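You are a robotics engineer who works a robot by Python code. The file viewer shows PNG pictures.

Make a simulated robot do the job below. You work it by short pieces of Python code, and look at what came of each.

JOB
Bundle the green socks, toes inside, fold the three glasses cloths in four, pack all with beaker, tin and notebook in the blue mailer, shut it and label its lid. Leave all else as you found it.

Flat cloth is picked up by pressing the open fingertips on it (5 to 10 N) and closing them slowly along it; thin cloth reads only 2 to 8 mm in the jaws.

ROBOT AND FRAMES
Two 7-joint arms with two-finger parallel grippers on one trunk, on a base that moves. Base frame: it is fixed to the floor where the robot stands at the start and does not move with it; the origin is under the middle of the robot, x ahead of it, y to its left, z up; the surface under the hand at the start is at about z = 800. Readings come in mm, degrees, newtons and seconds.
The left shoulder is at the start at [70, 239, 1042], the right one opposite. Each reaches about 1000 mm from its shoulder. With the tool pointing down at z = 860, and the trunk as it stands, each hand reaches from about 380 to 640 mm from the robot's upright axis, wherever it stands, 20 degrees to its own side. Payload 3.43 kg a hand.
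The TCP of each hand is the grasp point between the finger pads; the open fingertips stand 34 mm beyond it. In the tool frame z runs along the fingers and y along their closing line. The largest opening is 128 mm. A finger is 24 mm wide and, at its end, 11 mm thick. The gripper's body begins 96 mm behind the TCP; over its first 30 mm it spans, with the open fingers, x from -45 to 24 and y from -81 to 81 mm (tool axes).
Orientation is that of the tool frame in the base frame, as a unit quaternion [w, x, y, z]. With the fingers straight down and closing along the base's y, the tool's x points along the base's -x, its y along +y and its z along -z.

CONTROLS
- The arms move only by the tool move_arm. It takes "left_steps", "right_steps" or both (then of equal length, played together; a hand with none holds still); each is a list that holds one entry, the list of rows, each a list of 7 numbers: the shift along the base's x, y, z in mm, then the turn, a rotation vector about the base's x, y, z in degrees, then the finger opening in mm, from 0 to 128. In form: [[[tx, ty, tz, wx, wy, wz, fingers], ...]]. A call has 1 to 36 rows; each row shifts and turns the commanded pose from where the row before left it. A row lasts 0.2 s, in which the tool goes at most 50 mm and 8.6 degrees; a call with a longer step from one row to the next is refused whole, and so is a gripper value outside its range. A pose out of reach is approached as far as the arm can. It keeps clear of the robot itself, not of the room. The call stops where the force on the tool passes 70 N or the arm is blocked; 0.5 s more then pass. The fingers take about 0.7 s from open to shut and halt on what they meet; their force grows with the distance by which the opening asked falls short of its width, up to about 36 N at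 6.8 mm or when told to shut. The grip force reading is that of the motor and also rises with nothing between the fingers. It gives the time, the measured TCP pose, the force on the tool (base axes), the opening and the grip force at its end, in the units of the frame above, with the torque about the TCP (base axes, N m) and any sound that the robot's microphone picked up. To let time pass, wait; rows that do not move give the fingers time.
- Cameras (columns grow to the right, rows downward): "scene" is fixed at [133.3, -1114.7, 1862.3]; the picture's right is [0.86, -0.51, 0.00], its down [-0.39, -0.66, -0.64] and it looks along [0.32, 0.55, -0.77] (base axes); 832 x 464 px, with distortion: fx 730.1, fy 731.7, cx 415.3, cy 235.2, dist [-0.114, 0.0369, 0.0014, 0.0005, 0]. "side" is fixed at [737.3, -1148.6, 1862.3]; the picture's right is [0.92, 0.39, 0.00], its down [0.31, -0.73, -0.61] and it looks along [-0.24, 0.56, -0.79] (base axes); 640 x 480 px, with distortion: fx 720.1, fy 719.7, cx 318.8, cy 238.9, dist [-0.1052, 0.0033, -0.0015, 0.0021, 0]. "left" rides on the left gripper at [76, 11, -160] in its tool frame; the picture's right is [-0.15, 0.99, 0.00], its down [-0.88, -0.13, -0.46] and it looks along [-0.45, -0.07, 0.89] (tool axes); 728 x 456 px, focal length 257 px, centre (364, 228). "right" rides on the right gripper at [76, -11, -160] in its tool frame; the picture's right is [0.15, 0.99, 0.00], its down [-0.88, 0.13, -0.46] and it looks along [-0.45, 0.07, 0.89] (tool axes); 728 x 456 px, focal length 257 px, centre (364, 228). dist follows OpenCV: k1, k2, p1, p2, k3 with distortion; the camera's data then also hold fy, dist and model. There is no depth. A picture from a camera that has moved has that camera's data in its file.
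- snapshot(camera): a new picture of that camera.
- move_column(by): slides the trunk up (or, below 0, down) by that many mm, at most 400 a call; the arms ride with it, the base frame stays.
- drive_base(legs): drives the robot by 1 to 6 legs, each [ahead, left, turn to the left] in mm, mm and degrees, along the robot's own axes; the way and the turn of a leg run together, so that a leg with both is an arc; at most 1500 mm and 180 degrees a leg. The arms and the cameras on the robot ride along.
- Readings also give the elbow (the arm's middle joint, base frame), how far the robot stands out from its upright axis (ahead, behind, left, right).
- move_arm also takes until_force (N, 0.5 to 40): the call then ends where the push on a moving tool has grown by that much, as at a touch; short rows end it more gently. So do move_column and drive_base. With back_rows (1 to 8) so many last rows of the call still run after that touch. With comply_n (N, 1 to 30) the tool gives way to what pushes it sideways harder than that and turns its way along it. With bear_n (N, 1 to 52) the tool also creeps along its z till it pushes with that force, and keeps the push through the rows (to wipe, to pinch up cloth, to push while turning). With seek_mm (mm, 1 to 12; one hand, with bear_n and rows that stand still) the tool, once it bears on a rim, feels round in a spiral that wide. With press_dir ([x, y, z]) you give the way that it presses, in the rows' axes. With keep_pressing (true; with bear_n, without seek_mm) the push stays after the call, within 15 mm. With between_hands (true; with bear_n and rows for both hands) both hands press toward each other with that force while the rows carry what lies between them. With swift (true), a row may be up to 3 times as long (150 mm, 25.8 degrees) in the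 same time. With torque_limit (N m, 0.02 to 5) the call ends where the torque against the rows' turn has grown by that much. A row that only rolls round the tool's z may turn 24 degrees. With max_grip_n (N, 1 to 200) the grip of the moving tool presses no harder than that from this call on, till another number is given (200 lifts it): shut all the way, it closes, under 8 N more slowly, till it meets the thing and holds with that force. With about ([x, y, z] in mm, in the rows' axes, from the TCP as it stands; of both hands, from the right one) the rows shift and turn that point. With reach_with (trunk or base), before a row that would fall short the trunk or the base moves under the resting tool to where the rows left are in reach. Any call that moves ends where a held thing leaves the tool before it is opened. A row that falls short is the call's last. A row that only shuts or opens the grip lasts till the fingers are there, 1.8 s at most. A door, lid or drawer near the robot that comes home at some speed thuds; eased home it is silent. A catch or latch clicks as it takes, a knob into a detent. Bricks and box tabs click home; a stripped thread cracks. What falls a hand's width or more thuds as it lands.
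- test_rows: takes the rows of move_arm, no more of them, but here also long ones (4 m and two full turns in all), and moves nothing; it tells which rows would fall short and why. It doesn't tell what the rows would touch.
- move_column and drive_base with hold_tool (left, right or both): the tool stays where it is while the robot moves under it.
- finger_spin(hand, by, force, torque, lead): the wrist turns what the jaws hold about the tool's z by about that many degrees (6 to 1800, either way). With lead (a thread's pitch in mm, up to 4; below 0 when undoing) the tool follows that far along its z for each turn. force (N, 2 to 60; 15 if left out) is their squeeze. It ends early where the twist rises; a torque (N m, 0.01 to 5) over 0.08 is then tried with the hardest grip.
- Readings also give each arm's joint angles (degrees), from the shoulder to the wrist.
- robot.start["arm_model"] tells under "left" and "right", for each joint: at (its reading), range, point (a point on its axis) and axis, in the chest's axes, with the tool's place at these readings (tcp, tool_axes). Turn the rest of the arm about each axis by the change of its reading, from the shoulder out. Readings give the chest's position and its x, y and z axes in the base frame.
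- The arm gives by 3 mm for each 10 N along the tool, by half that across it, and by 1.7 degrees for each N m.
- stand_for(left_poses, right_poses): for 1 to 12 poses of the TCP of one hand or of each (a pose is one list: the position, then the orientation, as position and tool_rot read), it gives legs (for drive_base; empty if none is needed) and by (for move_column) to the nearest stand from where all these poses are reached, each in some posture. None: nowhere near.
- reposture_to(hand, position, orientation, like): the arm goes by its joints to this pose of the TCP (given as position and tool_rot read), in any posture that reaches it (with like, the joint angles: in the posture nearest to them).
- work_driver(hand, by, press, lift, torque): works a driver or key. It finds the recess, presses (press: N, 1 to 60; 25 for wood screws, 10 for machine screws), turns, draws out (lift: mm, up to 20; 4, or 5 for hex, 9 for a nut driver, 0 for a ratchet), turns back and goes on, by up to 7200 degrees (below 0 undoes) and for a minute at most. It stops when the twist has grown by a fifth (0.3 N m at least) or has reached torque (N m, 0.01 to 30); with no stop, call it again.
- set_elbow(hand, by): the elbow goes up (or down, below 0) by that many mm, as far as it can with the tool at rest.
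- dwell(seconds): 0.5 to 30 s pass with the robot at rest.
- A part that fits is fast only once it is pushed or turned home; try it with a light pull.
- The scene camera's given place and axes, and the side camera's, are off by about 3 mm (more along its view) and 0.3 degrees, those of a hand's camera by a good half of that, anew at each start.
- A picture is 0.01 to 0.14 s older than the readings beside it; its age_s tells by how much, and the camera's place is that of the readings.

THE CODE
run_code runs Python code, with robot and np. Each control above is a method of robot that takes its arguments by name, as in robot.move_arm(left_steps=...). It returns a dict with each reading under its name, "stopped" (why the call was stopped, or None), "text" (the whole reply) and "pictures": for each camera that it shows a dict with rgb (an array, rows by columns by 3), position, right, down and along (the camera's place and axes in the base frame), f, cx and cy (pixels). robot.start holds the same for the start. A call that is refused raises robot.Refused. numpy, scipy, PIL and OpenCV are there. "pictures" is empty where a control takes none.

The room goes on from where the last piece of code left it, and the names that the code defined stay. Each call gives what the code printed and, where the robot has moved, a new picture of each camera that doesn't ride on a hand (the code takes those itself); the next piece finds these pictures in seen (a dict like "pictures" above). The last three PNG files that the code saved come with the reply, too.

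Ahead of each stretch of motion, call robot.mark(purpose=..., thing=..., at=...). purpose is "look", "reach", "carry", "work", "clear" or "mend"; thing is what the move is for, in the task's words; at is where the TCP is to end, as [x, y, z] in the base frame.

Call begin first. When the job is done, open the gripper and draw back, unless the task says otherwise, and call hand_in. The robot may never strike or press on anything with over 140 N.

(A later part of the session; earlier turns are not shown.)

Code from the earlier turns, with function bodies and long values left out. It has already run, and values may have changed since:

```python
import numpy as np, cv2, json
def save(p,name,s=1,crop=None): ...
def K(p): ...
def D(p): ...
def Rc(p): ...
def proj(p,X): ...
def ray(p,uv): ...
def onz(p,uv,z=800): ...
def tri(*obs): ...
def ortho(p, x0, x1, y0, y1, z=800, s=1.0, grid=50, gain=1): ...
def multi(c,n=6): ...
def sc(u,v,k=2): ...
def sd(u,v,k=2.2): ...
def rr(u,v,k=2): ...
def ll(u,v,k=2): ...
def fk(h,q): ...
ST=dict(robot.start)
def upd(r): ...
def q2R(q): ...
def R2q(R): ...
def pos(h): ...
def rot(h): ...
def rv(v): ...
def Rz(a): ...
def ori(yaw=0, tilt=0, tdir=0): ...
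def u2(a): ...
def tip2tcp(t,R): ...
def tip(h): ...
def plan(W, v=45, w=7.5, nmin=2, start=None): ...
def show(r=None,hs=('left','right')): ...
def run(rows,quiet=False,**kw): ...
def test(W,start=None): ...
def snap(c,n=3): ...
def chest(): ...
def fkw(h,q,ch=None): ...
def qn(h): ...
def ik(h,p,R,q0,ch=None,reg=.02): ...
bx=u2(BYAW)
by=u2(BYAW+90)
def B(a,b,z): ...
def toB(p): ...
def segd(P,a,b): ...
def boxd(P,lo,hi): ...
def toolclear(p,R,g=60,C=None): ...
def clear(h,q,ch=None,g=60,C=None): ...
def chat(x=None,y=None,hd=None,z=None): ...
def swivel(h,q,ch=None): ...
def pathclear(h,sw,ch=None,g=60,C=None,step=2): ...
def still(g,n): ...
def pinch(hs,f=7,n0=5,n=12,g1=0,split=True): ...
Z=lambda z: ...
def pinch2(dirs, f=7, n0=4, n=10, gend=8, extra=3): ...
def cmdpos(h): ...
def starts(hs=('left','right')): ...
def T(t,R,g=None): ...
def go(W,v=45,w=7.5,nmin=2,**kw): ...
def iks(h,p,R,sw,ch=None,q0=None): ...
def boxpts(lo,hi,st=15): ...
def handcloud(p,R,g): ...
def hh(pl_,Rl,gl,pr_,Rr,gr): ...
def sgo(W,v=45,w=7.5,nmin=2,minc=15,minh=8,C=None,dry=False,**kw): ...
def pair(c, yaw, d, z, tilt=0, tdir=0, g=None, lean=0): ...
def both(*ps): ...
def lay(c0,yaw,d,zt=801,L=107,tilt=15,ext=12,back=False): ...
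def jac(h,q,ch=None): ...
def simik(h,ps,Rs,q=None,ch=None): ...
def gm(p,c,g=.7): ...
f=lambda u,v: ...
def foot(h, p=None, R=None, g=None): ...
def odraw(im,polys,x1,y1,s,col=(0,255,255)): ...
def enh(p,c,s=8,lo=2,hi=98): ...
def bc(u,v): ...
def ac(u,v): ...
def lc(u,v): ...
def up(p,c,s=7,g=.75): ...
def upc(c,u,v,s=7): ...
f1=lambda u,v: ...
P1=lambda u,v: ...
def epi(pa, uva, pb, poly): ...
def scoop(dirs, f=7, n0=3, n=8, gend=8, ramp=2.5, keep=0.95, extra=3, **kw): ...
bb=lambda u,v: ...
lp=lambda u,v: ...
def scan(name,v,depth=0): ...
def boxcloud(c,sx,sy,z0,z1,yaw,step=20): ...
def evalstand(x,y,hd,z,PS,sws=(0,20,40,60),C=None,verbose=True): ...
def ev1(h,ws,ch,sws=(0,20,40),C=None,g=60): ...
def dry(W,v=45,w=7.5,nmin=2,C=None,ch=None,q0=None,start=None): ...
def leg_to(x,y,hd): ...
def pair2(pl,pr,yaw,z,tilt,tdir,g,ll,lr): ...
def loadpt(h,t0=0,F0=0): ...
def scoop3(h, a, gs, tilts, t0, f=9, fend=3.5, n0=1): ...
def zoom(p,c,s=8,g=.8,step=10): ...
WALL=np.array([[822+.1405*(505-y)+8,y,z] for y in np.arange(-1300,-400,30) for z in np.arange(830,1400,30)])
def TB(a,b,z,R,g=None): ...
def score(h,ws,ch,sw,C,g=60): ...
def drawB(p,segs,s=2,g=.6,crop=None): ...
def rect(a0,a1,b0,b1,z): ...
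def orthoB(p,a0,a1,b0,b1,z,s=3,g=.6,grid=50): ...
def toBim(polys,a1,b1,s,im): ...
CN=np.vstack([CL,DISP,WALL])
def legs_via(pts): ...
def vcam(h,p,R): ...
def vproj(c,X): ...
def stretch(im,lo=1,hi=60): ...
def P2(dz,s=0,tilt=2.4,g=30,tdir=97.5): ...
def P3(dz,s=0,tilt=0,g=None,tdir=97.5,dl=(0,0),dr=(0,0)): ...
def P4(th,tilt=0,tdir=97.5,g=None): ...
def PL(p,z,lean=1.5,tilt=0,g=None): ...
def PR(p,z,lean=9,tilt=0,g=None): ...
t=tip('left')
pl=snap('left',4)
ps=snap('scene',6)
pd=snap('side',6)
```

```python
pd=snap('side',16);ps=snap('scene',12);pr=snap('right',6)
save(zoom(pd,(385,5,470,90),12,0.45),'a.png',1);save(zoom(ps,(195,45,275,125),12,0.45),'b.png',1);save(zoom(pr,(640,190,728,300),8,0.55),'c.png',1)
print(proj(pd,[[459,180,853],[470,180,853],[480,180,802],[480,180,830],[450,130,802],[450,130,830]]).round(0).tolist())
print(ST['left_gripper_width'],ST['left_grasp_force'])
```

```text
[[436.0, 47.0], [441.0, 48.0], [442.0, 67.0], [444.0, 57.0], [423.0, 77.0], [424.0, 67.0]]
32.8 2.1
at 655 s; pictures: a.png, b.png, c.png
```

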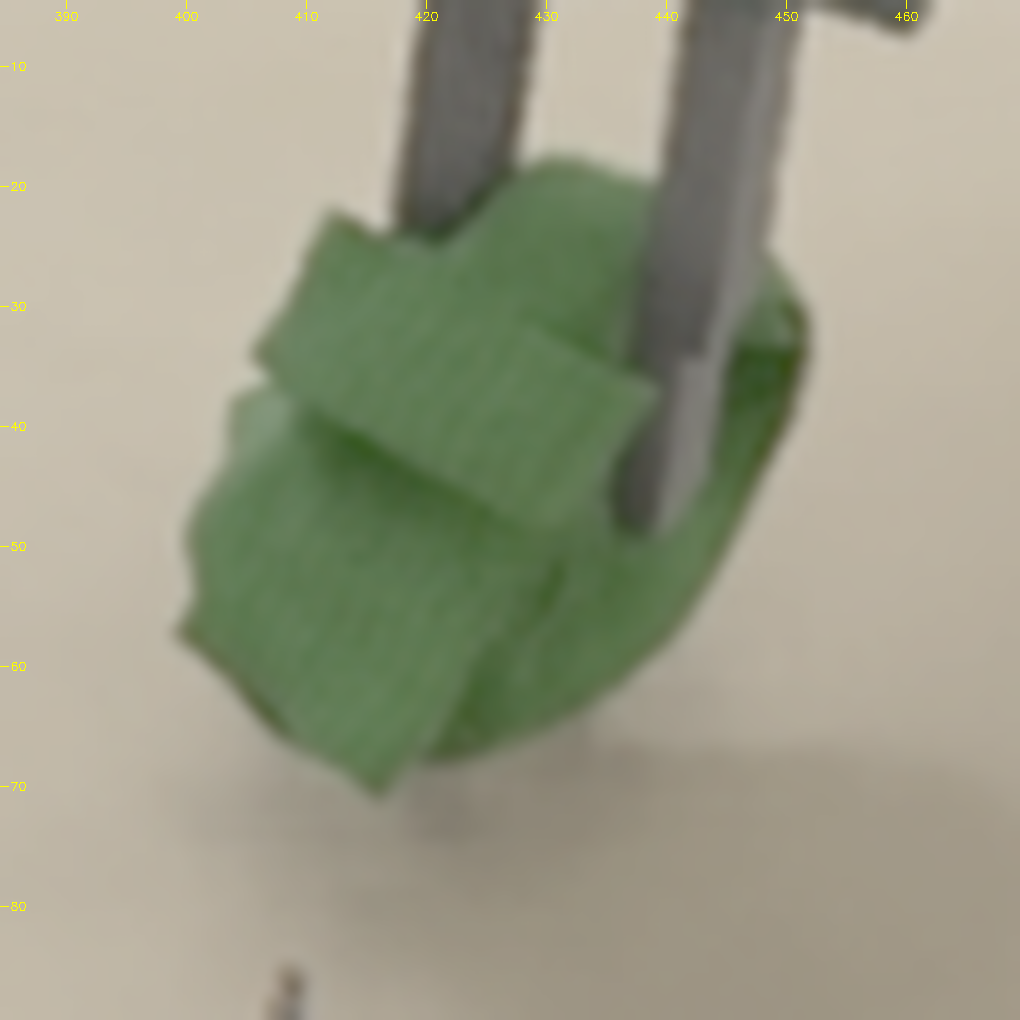

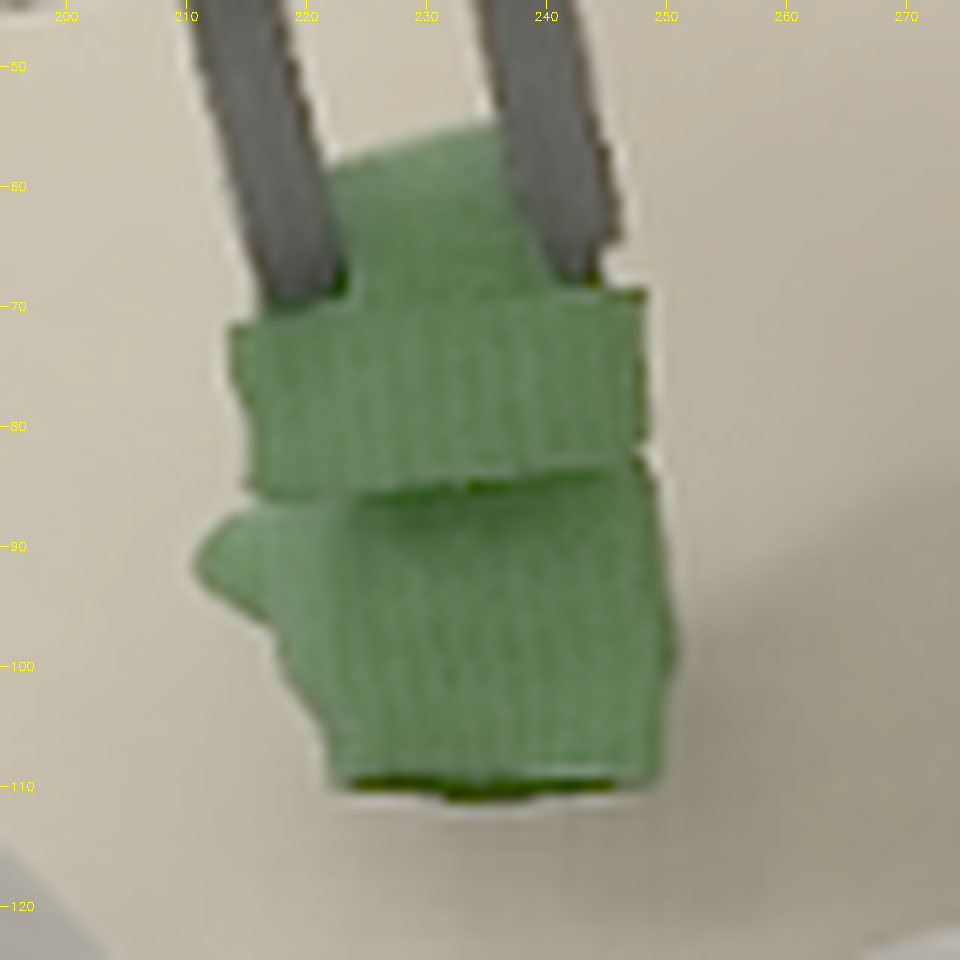

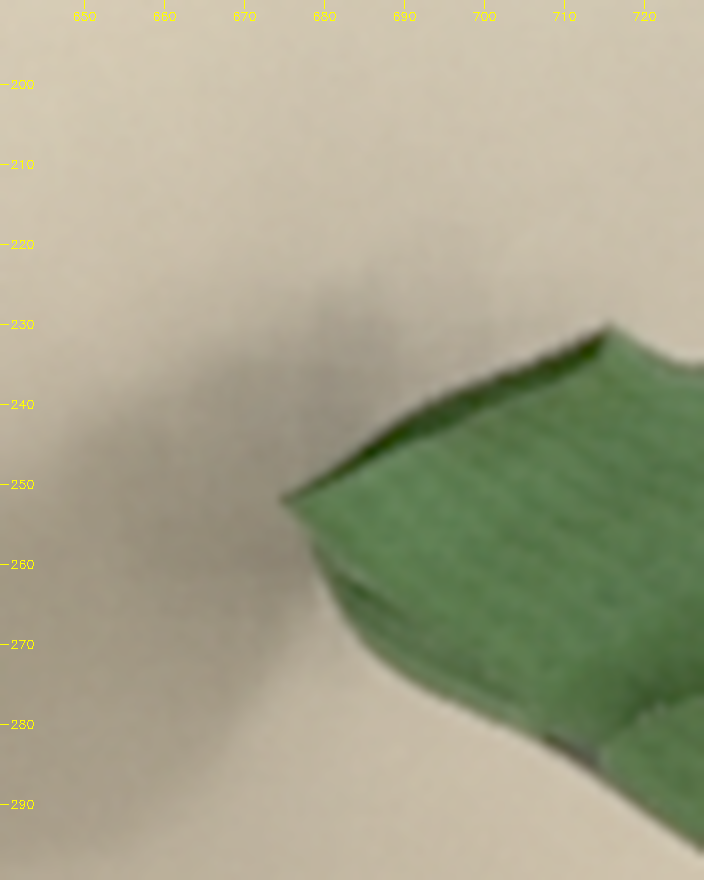

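```python
Z=np.array([0,0,1.])
LG=dict(a=-1.,z=127.,bL=148.,bR=-158.)
def lidf(phi):
    c,s=np.cos(np.radians(phi)),np.sin(np.radians(phi));return -c*bx+s*Z,-s*bx-c*Z
def LP(s,b,n,phi):
    es,nn=lidf(phi);return B(LG['a'],b,LG['z'])+s*es+n*nn
def wing(h,th,phi,s=135,r=80,g=None,rel=0):
    es,nn=lidf(phi);sg=1 if h=='left' else -1
    w=np.cos(np.radians(th))*sg*by+np.sin(np.radians(th))*nn
    p=LP(s,LG['bL' if sg>0 else 'bR'],0,phi)+r*w
    c,s_=np.cos(np.radians(rel)),np.sin(np.radians(rel))
    z=-es*c+w*s_;x=w*c+es*s_;R=np.stack([x,np.cross(z,x),z],1)
    return T(p,R,g)
print(np.shape(bx),chest()[0],fkw('left',qn('left'))[2][1].round(0))
for a0 in(-600,-660,-720):
  for cz in (1391,1455):
    c=B(a0,0,0);ch=chat(c[0]+5,c[1]+3,8.2,cz);print('---',a0,cz,c.round(0))
    for h in('left','right'):
        ws={'w0':wing(h,0,90),'w90':wing(h,90,90),'p70':wing(h,90,70),'p55':wing(h,90,55),'p38':wing(h,90,38)}
        if h=='left': ws={'sock':TB(-100,60,40,ori(-82)),**ws}
        ev1(h,ws,ch,sws=(10,),C=WALL)
```

```text
(3,) [  31.4    6.2 1390.6] [  99.  247. 1391.]
--- -600 1391 [ -27. -604.  800.]
left 10 sock:bo422(100,-1) w0:bo356(103,-28) w90:bo437(117,81) p70:fi519(137,106) p55:ERR5 fi538(143,117) p38:fi557(140,122)
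right 10 w0:bo322(103,-30) w90:wr433(117,79) p70:fo508(138,104) p55:ERR9 fo521(143,114) p38:up547(140,118)
--- -600 1455 [ -27. -604.  800.]
left 10 sock:bo422(92,-4) w0:bo356(101,-28) w90:bo437(114,81) p70:fi519(133,106) p55:fi542(137,117) p38:fi557(130,124)
right 10 w0:bo322(100,-30) w90:wr433(115,79) p70:fo513(134,103) p55:fi536(138,113) p38:fi551(131,120)
--- -660 1391 [ -86. -612.  800.]
left 10 sock:bo422(89,-12) w0:bo356(90,-36) w90:bo437(105,72) p70:fi519(128,97) p55:fi542(136,110) p38:fi557(134,116)
right 10 w0:bo322(90,-38) w90:wr433(106,70) p70:fi513(128,95) p55:fi536(137,108) p38:fi551(135,113)
--- -660 1455 [ -86. -612.  800.]
left 10 sock:bo422(81,-15) w0:bo356(87,-37) w90:bo437(103,72) p70:fi519(124,98) p55:fi542(130,110) p38:fi557(125,118)
right 10 w0:bo322(87,-38) w90:wr433(103,70) p70:fi513(124,95) p55:fi536(130,108) p38:fi551(125,115)
--- -720 1391 [-146. -621.  800.]
left 10 sock:bo422(76,-23) w0:bo356(74,-46) w90:bo437(92,63) p70:fi519(117,89) p55:fi542(127,104) p38:fi557(127,112)
right 10 w0:bo322(74,-47) w90:wr433(93,61) p70:fi513(118,87) p55:fi536(128,102) p38:fi551(128,110)
--- -720 1455 [-146. -621.  800.]
left 10 sock:bo422(67,-27) w0:bo356(72,-46) w90:bo437(90,62) p70:fi519(114,89) p55:fi542(121,104) p38:fi557(119,114)
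right 10 w0:bo322(72,-48) w90:wr433(91,61) p70:fi513(114,87) p55:fi536(122,102) p38:fi551(119,112)
at 655 s; pictures: none, as the robot has not moved
```

```python
W={'left':[T((470,168,915),ori(-96),29),T((535,128,1000),ori(-90),28)]}
r=sgo(W,v=28,C=CN)
p1=B(-675,330,0);p2=B(-680,0,0)
L=legs_via([(p1[0],p1[1],8.2),(p2[0],p2[1],8.2)]);print(L)
x,y,hd=ST['robot x, y, heading'];out=[]
for l in L:
    for k in range(10):
        d=Rz(hd+l[2]/20)@np.array([l[0]/10,l[1]/10,0]);x+=d[0];y+=d[1];hd+=l[2]/10
        ch=chat(x+5,y+3,hd);out.append((round(x),round(y),clear('left',qn('left'),ch,30,CN)[1],clear('right',qn('right'),ch,20,CN)[1]))
print(out)
pl=snap('left',2);save(pl['rgb'],'a.png',1.4)
```

```text
left sw 7 min ('body', 340) row 8 of 8 maxerr 0.0 qend [  84.3   33.  -102.7  115.9   78.6  -78.1   -5. ]
hands (('body', 428), 8)
t 656.6 stopped: None
left [ 534.3  127.9 1034.3] z [-0.01, -0.0, -1.0] y [1.0, 0.0, -0.01] F [-0.1, -0.4, -0.9] w 28.3 gf 3.1 elb [466.0, 458.0, 1320.9] q [79.9, 34.0, -96.7, 116.7, 76.9, -82.9, -5.7]
  | left joints allow a turn about the tool's z of: [170.0, -180.0]
[[-195.69480427911145, -285.37868142150813, 8.6], [-5.000000000000041, -329.99999999999994, 0.0]]
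[(8, -18, 327, 80), (-11, -47, 307, 92), (-30, -76, 287, 84), (-48, -106, 267, 79), (-66, -135, 248, 76), (-83, -165, 229, 76), (-100, -196, 213, 76), (-117, -226, 199, 77), (-133, -257, 187, 80), (-148, -288, 179, 84), (-144, -320, 154, 84), (-140, -353, 132, 87), (-136, -386, 116, 89), (-131, -419, 107, 101), (-127, -451, 100, 121), (-123, -484, 97, 146), (-119, -517, 93, 174), (-114, -550, 79, 203), (-110, -582, 76, 233), (-106, -615, 76, 246)]
at 657 s; pictures: scene, side, a.png
```

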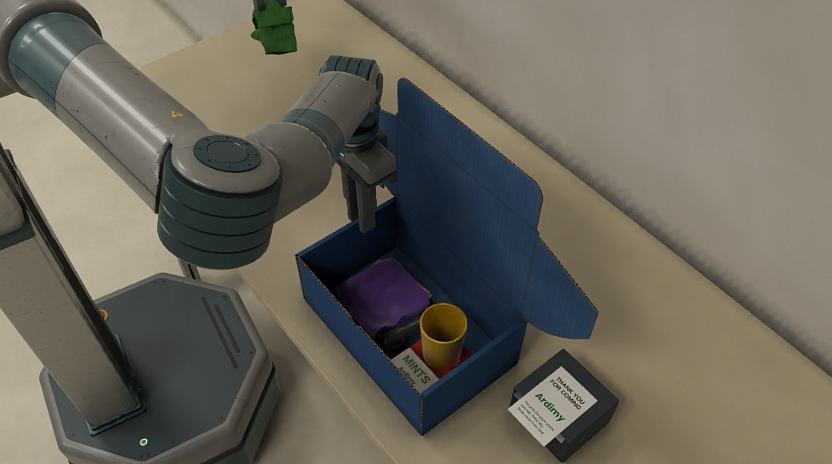

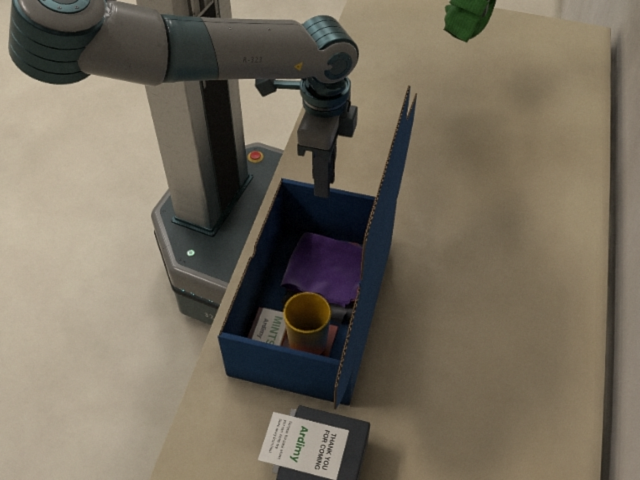

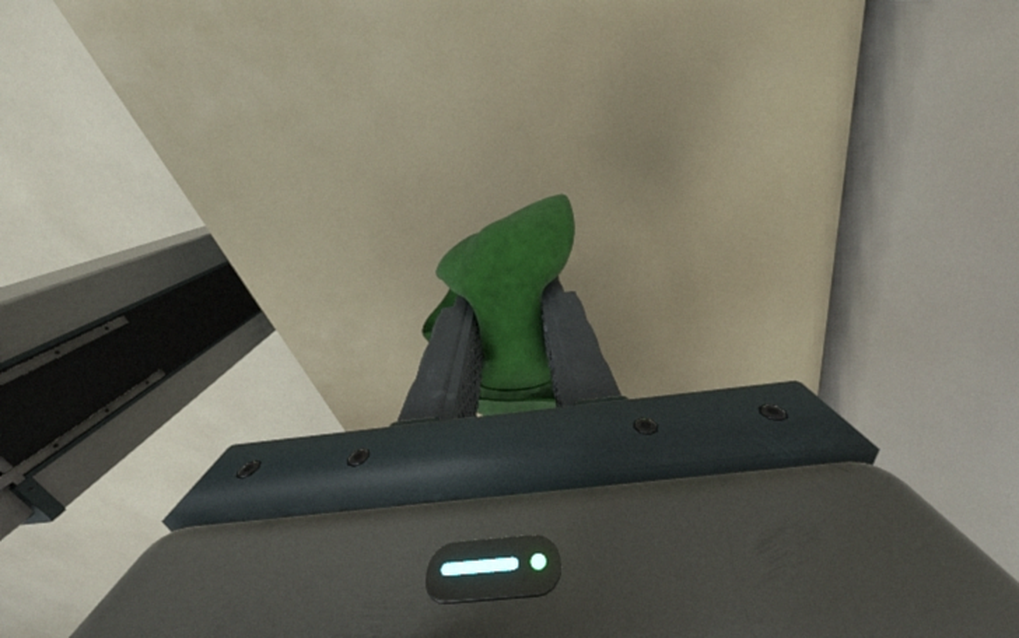

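```python
ps=snap('scene',2);pd=snap('side',2);pr=snap('right',2)
ims=[ortho(p,-900,500,-1300,700,0,0.33,200,1.2) for p in (pd,ps,pr,pl)]
save(np.vstack([np.hstack(ims[:2]),np.hstack(ims[2:])]),'a.png',1)
```

```text
at 657 s; pictures: a.png
```

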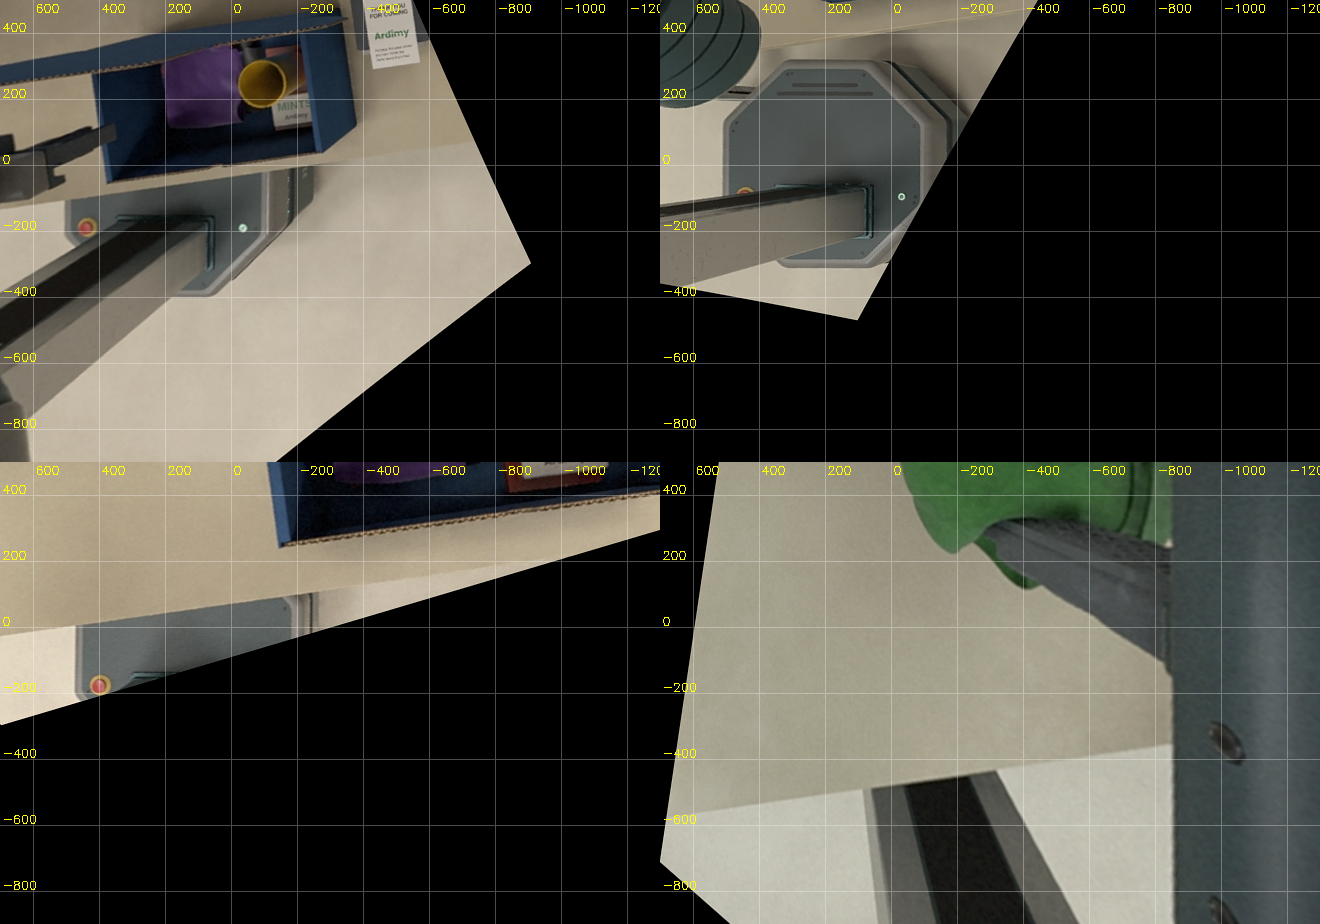

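```python
robot.mark(purpose='carry',thing='green socks',at=list(map(float,B(-170,120,234))))
r=upd(robot.drive_base(legs=L));show(r,['left','right']);print(ST['robot x, y, heading'],toB(tip('left')),toB(tip('right')))
pl=snap('left',4);pr=snap('right',4)
save(pl['rgb'],'a.png',1.6);save(pr['rgb'],'b.png',1.6)
```

```text
t 680.8 stopped: None
left [ 381.7 -424.5 1034.2] z [-0.0, 0.0, -1.0] y [0.99, 0.14, -0.0] F [0.4, -0.5, -0.3] w 28.1 gf 2.5 elb [267.0, -107.0, 1321.0] q [79.8, 34.1, -96.7, 116.6, 76.9, -82.8, -5.8]
right [ 367.7 -995.6 1033.2] z [0.0, -0.0, -1.0] y [-0.28, 0.96, -0.0] F [0.1, 0.6, -0.9] w 19.7 gf 0.0 elb [160.0, -1239.0, 1386.0] q [95.7, 79.3, -118.0, 126.1, 76.8, -71.3, 40.3]
[-108.8, -614.6, 7.5] [-170.2  119.   200.2] [-265.3 -444.4  199.2]
at 683 s; pictures: scene, side, a.png, b.png
```

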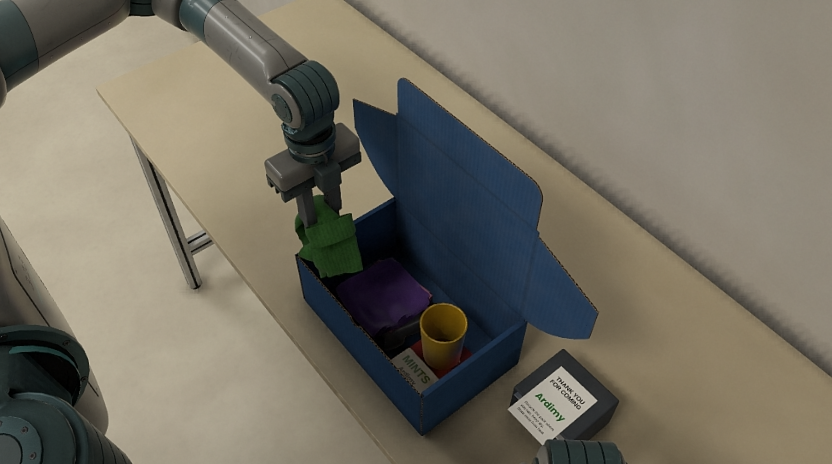

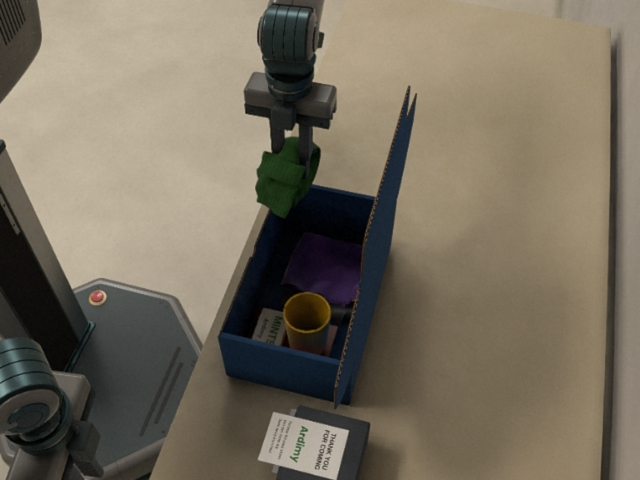

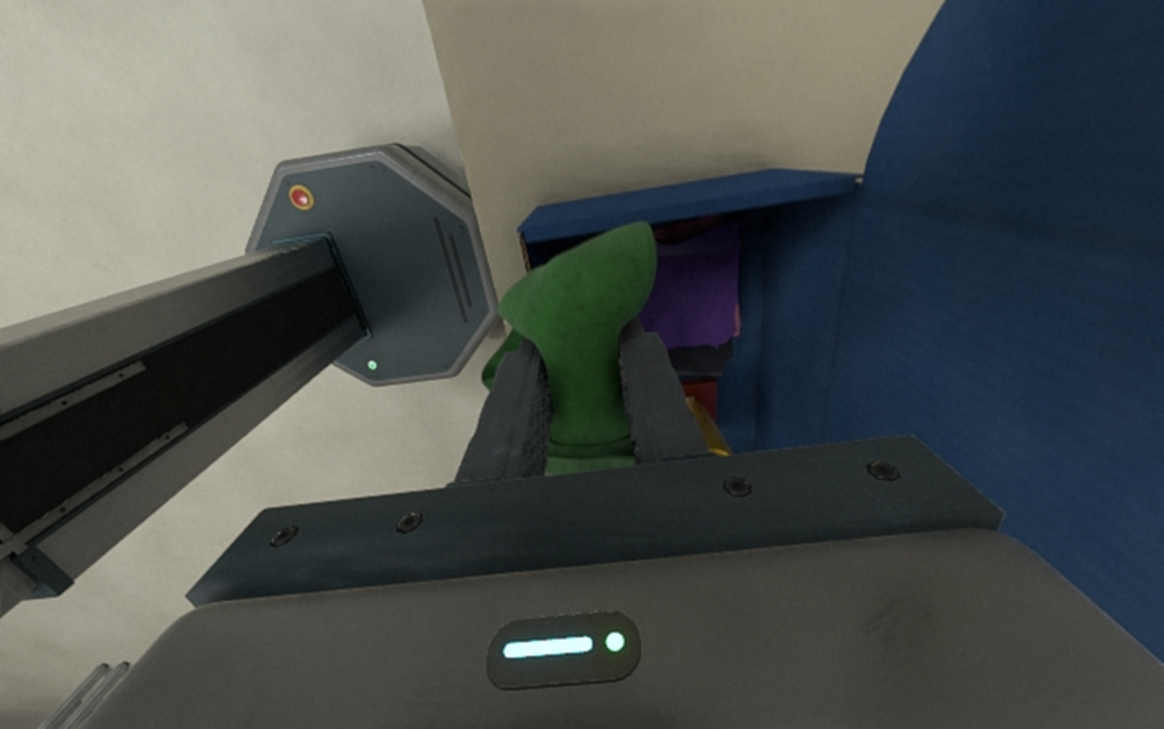

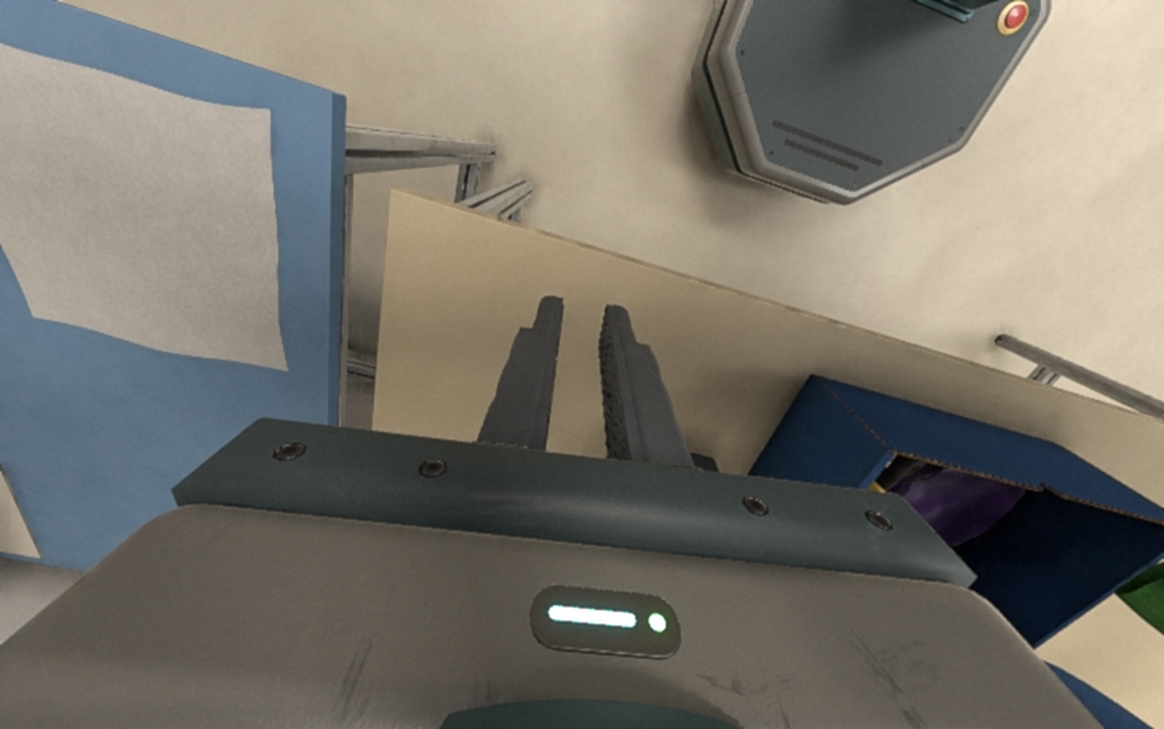

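```python
print(ST['clock'],ST['robot x, y, heading'],toB(tip('left')),ST['left_gripper_width'],ST['left_grasp_force'])
pl=snap('left',4);pr=snap('right',4)
segs=[((-207,162,127),(0,162,127)),((-204,152,127),(-3,152,127)),((-207,162,127),(-207,-166,127)),((-207,-166,127),(0,-166,127)),((-207,-166,127),(-207,-166,0)),((0,162,127),(0,-166,127))]
def drawS(p,segs,s=2,g=.65,crop=None):
    crop=crop or (0,0,p['rgb'].shape[1],p['rgb'].shape[0])
    im=cv2.resize(gm(p,crop,g).astype(np.uint8),None,fx=s,fy=s,interpolation=cv2.INTER_CUBIC)
    for A_,B_ in segs:
        P=np.linspace(np.array(A_,float),np.array(B_,float),20);uv=proj(p,P);uv=uv[(uv>-2000).all(1)&(uv<4000).all(1)]
        if len(uv)>1: cv2.polylines(im,[np.round((uv-crop[:2]+.5)*s).astype(np.int32)],False,(255,255,0),1)
    return im
SB=[(B(*a_),B(*b_)) for a_,b_ in segs]
save(drawS(pl,SB,3,.6,(290,60,620,300)),'a.png',1);save(drawS(pr,SB,3,.6,(440,200,728,440)),'b.png',1)
Rs=ori(-81.8)
W={'left':[TB(-118,86,178,Rs),TB(-106,76,110,Rs),TB(-105,74,36,Rs)]}
dry(W,C=CN,v=25);sgo(W,v=25,C=CN,dry=True)
```

```text
680.8 [-108.8, -614.6, 7.5] [-170.2  119.   200.2] 28.1 2.5
left N 10 min (('body', 27), 7) sw 2->2 qend [  68.   22. -101.   89.   69.  -71.  -17.] margin [ 90.  45.  46.  27.  87.  32. 155.]
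left sw 2 min ('body', 24) row 8 of 10 maxerr 0.0 qend [  67.3   21.8 -100.9   88.1   68.4  -70.9  -17.4]
hands (('body', 388), 6)
at 683 s; pictures: scene, side, a.png, b.png
```

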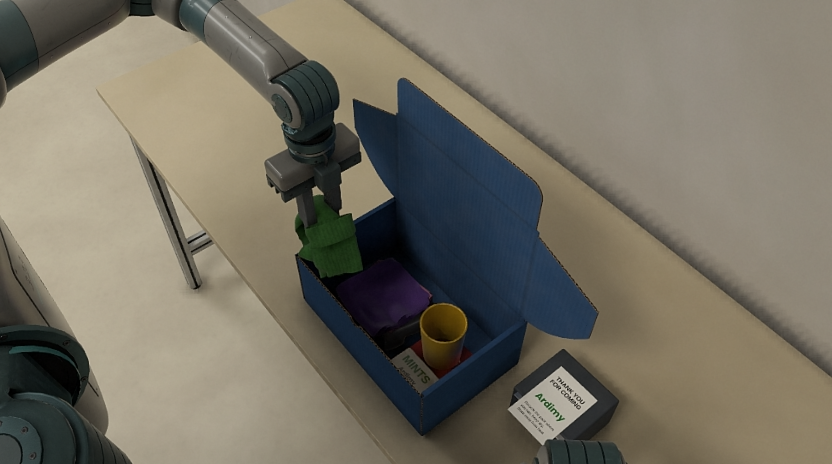

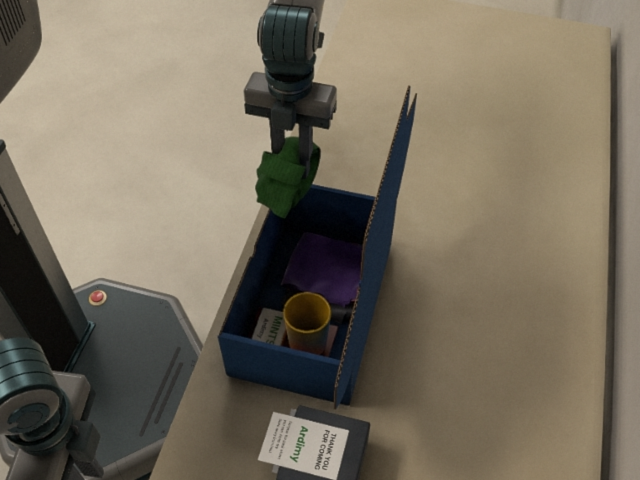

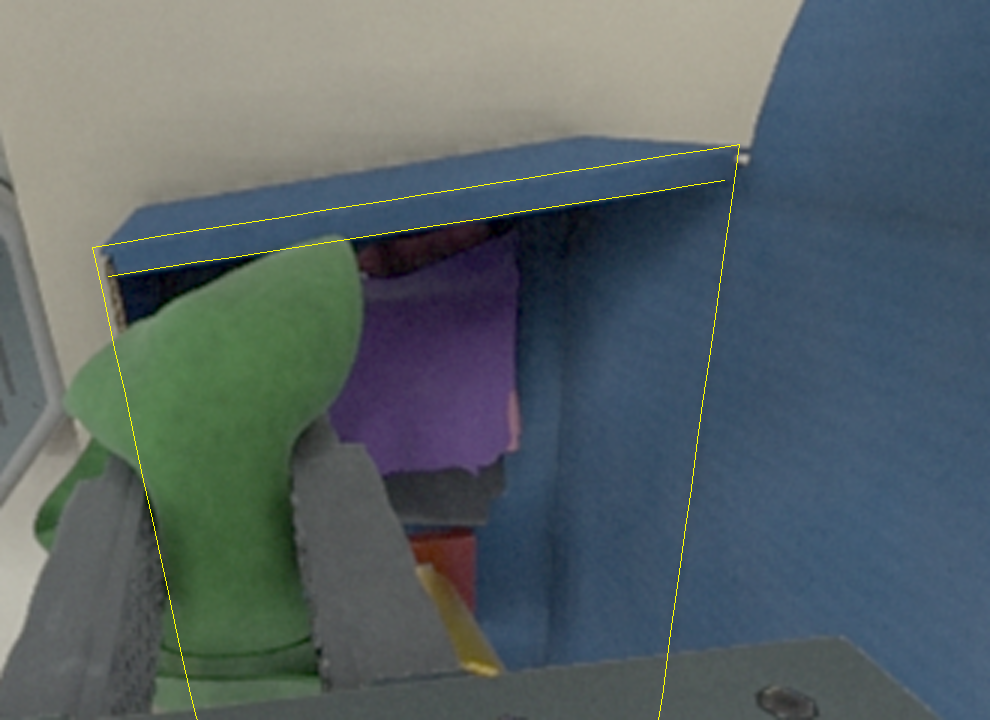

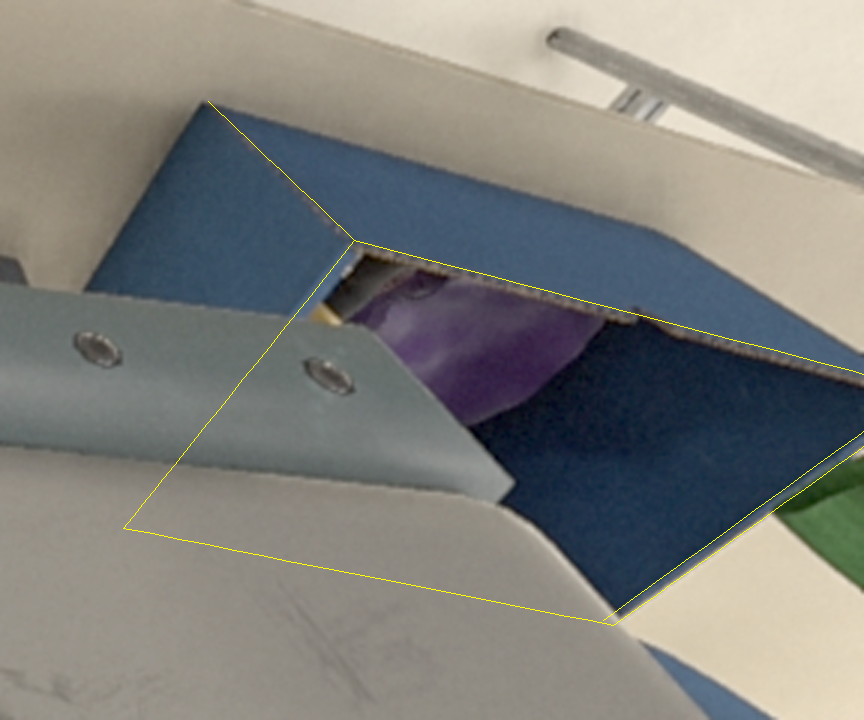

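```python
W={'left':[TB(-118,86,178,Rs),TB(-104,76,110,Rs),TB(-103,74,38,Rs)],
   'right':[TB(-215,-385,225,ori(40),22),TB(-165,-325,255,ori(66),24),TB(-115,-280,285,ori(90),26)]}
robot.mark(purpose='carry',thing='green socks',at=list(map(float,W['left'][-1][0])))
dry(W,C=CN,v=28);r=sgo(W,v=28,C=CN)
pl=snap('left',4);pr=snap('right',6);lab1=pr;ps=snap('scene',6);pd=snap('side',6)
save(gm(pl,(200,60,560,320),0.55),'a.png',3);save(pr['rgb'],'b.png',1.6);save(np.hstack([zoom(ps,(320,230,440,350),5,0.5,20),zoom(pd,(265,200,385,320),5,0.5,20)]),'c.png',1)
```

```text
left N 11 min (('body', 25), 8) sw 2->2 qend [  68.   22. -101.   89.   69.  -71.  -17.] margin [ 90.  45.  46.  27.  87.  32. 155.]
right N 11 min (('fing', 87), 11) sw 15->14 qend [ 101.   49. -111.  111.   93.  -76.  -22.] margin [ 69.  68.  29.  18.  71.  39. 132.]
left sw 2 min ('body', 22) row 10 of 11 maxerr 0.0 qend [  67.5   21.7 -100.8   88.    68.7  -71.1  -17.7]
right sw 15 min ('fing', 85) row 11 of 11 maxerr 0.0 qend [ 102.1   48.3 -112.7  110.2   93.   -74.6  -22.5]
hands (('body', 265), 11)
t 685.4 stopped: None
left [ 453.8 -458.5  871.5] z [-0.0, -0.0, -1.0] y [0.99, 0.14, -0.0] F [0.2, 0.3, 0.5] w 28.1 gf 2.5 elb [288.0, -186.0, 1231.0] q [67.7, 22.0, -101.1, 88.8, 68.6, -71.0, -17.2]
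right [ 492.6 -809.9 1119.4] z [0.0, 0.0, -1.0] y [-1.0, -0.01, -0.0] F [0.2, 0.1, -0.9] w 25.8 gf 0.1 elb [335.0, -1102.0, 1439.0] q [101.2, 49.0, -110.9, 111.4, 92.1, -75.6, -21.8]
  | left joints allow a turn about the tool's z of: [160.0, -240.0]
  | right joints allow a turn about the tool's z of: [190.0, -150.0]
at 685 s; pictures: scene, side, a.png, b.png, c.png
```

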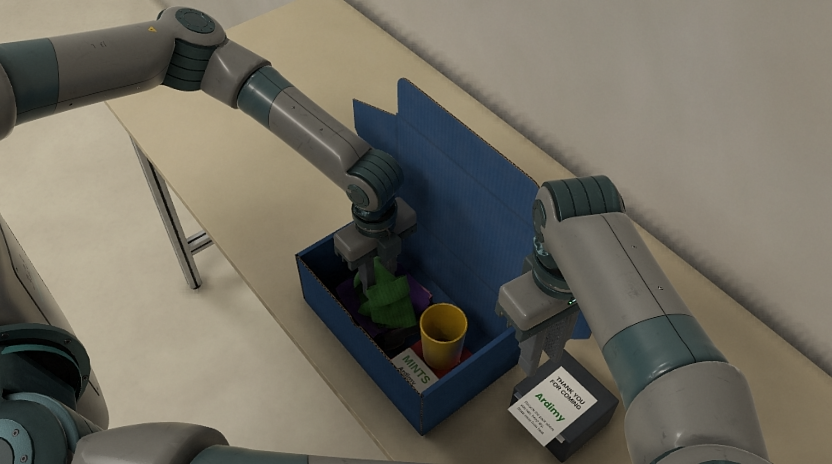

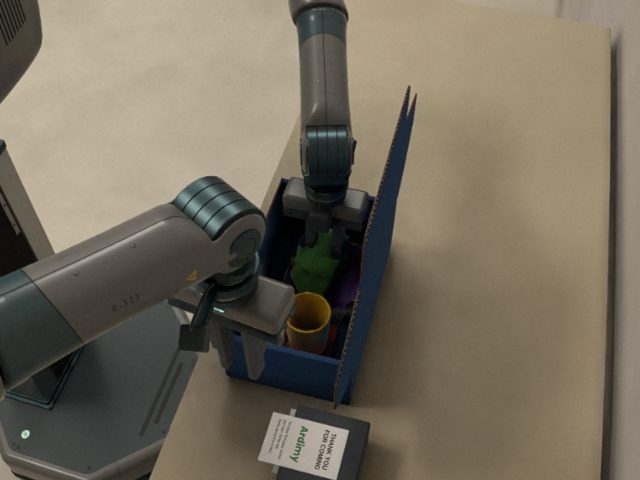

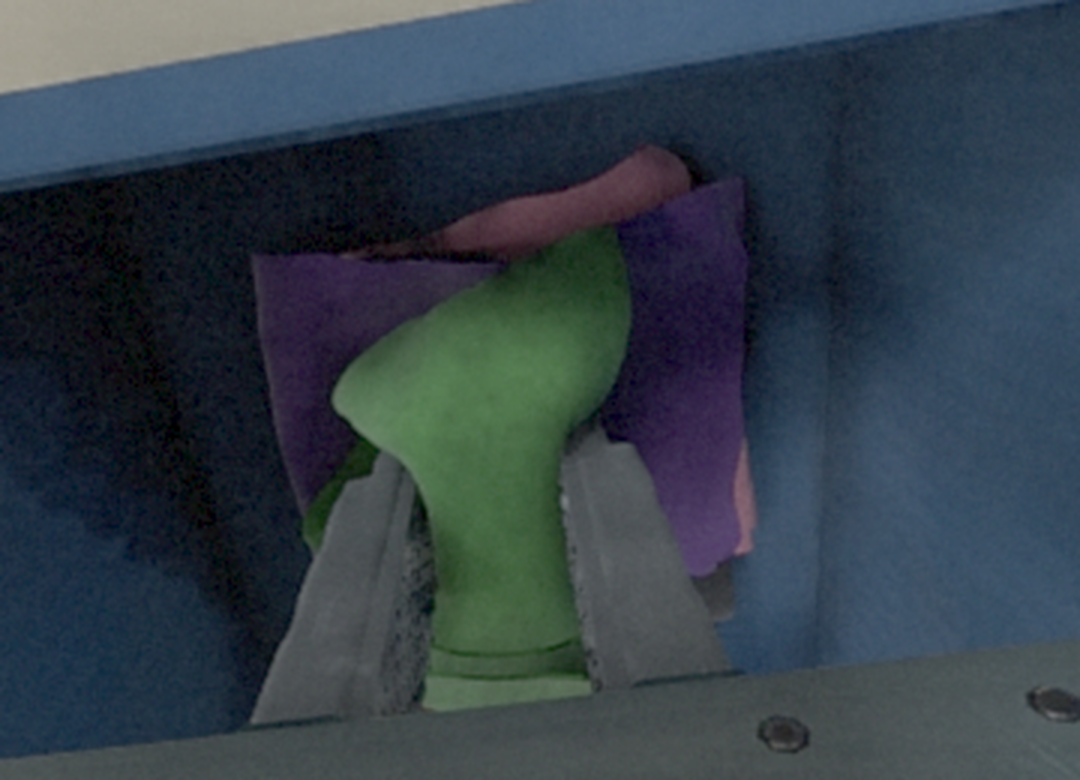

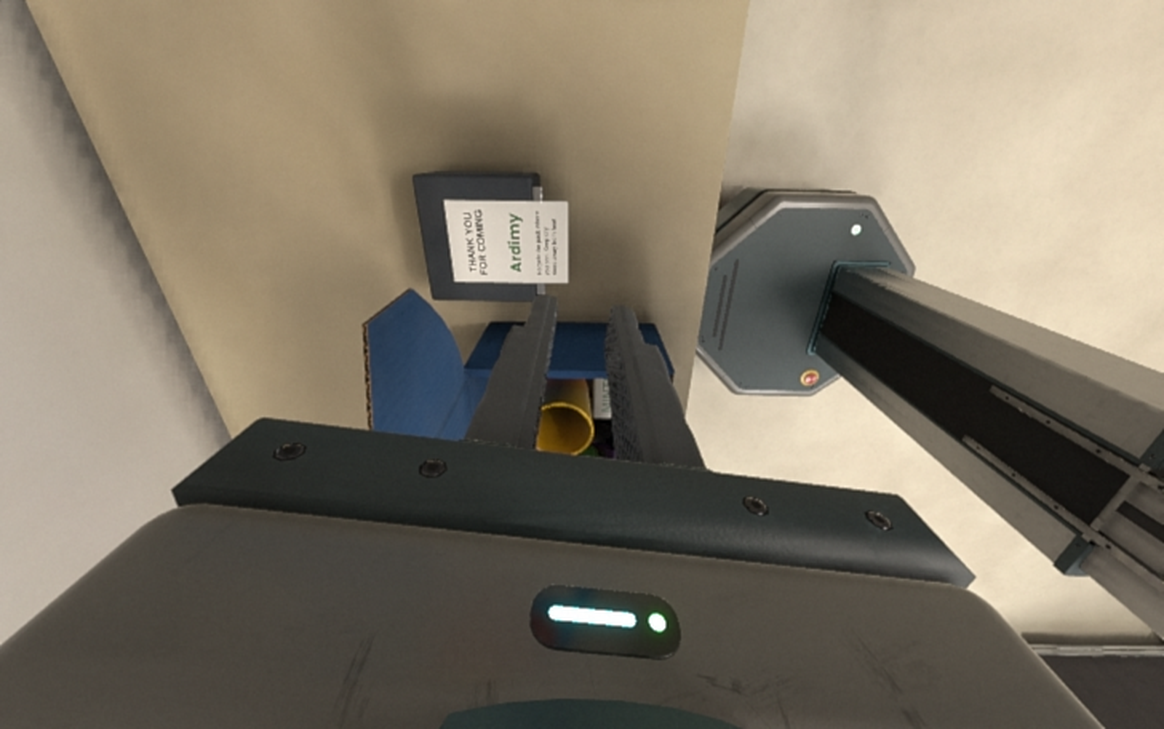

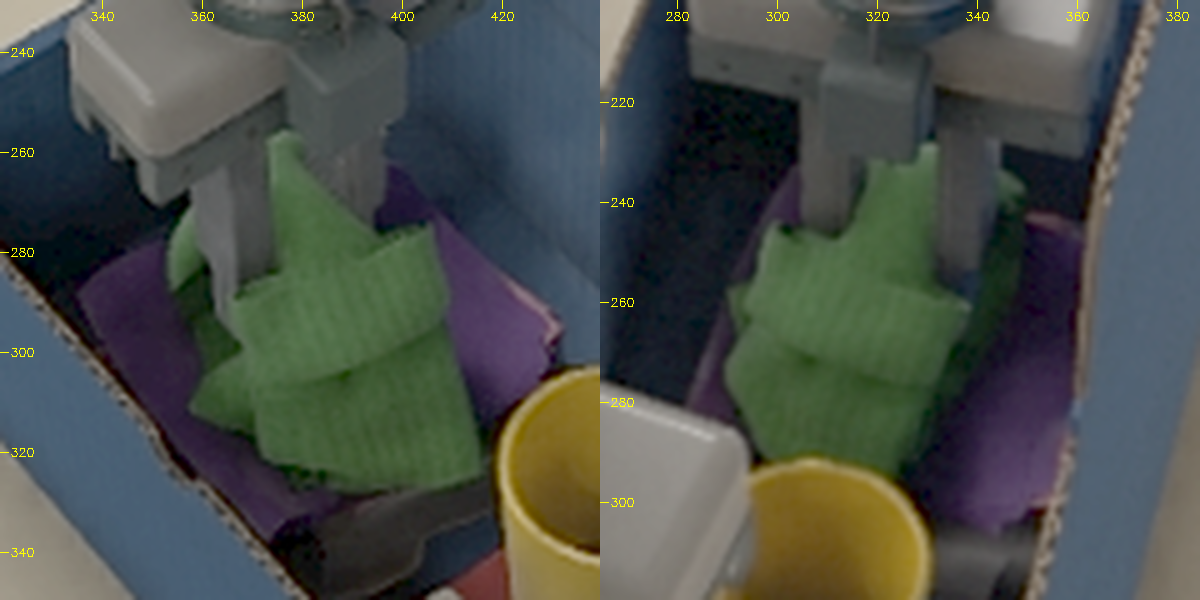

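```python
robot.mark(purpose='clear',thing='green socks',at=list(map(float,B(-112,85,220))))
r=run(plan({'left':[TB(-103,74,30,Rs,30),TB(-103,74,31,Rs,70),TB(-103,74,34,Rs,104)]},v=5,w=2,nmin=6,start=starts()),quiet=True)
r=sgo({'left':[TB(-104,74,90,Rs,104),TB(-112,80,175,Rs,100)]},v=30,C=CN,minc=5)
pl=snap('left',6);ps=snap('scene',6);pd=snap('side',6)
save(orthoB(pl,-215,10,-60,170,45,4,0.55),'a.png',1);save(np.hstack([zoom(ps,(320,230,440,350),5,0.5,20),zoom(pd,(265,200,385,320),5,0.5,20)]),'c.png',1);save(pl['rgb'],'b.png',1.6)
```

```text
left sw 2 min ('body', 21) row 0 of 6 maxerr 0.0 qend [ 78.7  26.1 -97.2 101.9  77.3 -80.4 -12. ]
hands (('body', 255), 6)
t 694.3 stopped: None
left [ 444.5 -454.8 1009.4] z [0.0, -0.0, -1.0] y [0.99, 0.14, 0.0] F [-0.3, -0.8, -0.5] w 101.0 gf 0.0 elb [296.0, -153.0, 1306.0] q [78.0, 26.7, -96.0, 102.9, 76.4, -81.2, -11.9]
  | left joints allow a turn about the tool's z of: [160.0, -190.0]
at 694 s; pictures: scene, side, a.png, c.png, b.png
```

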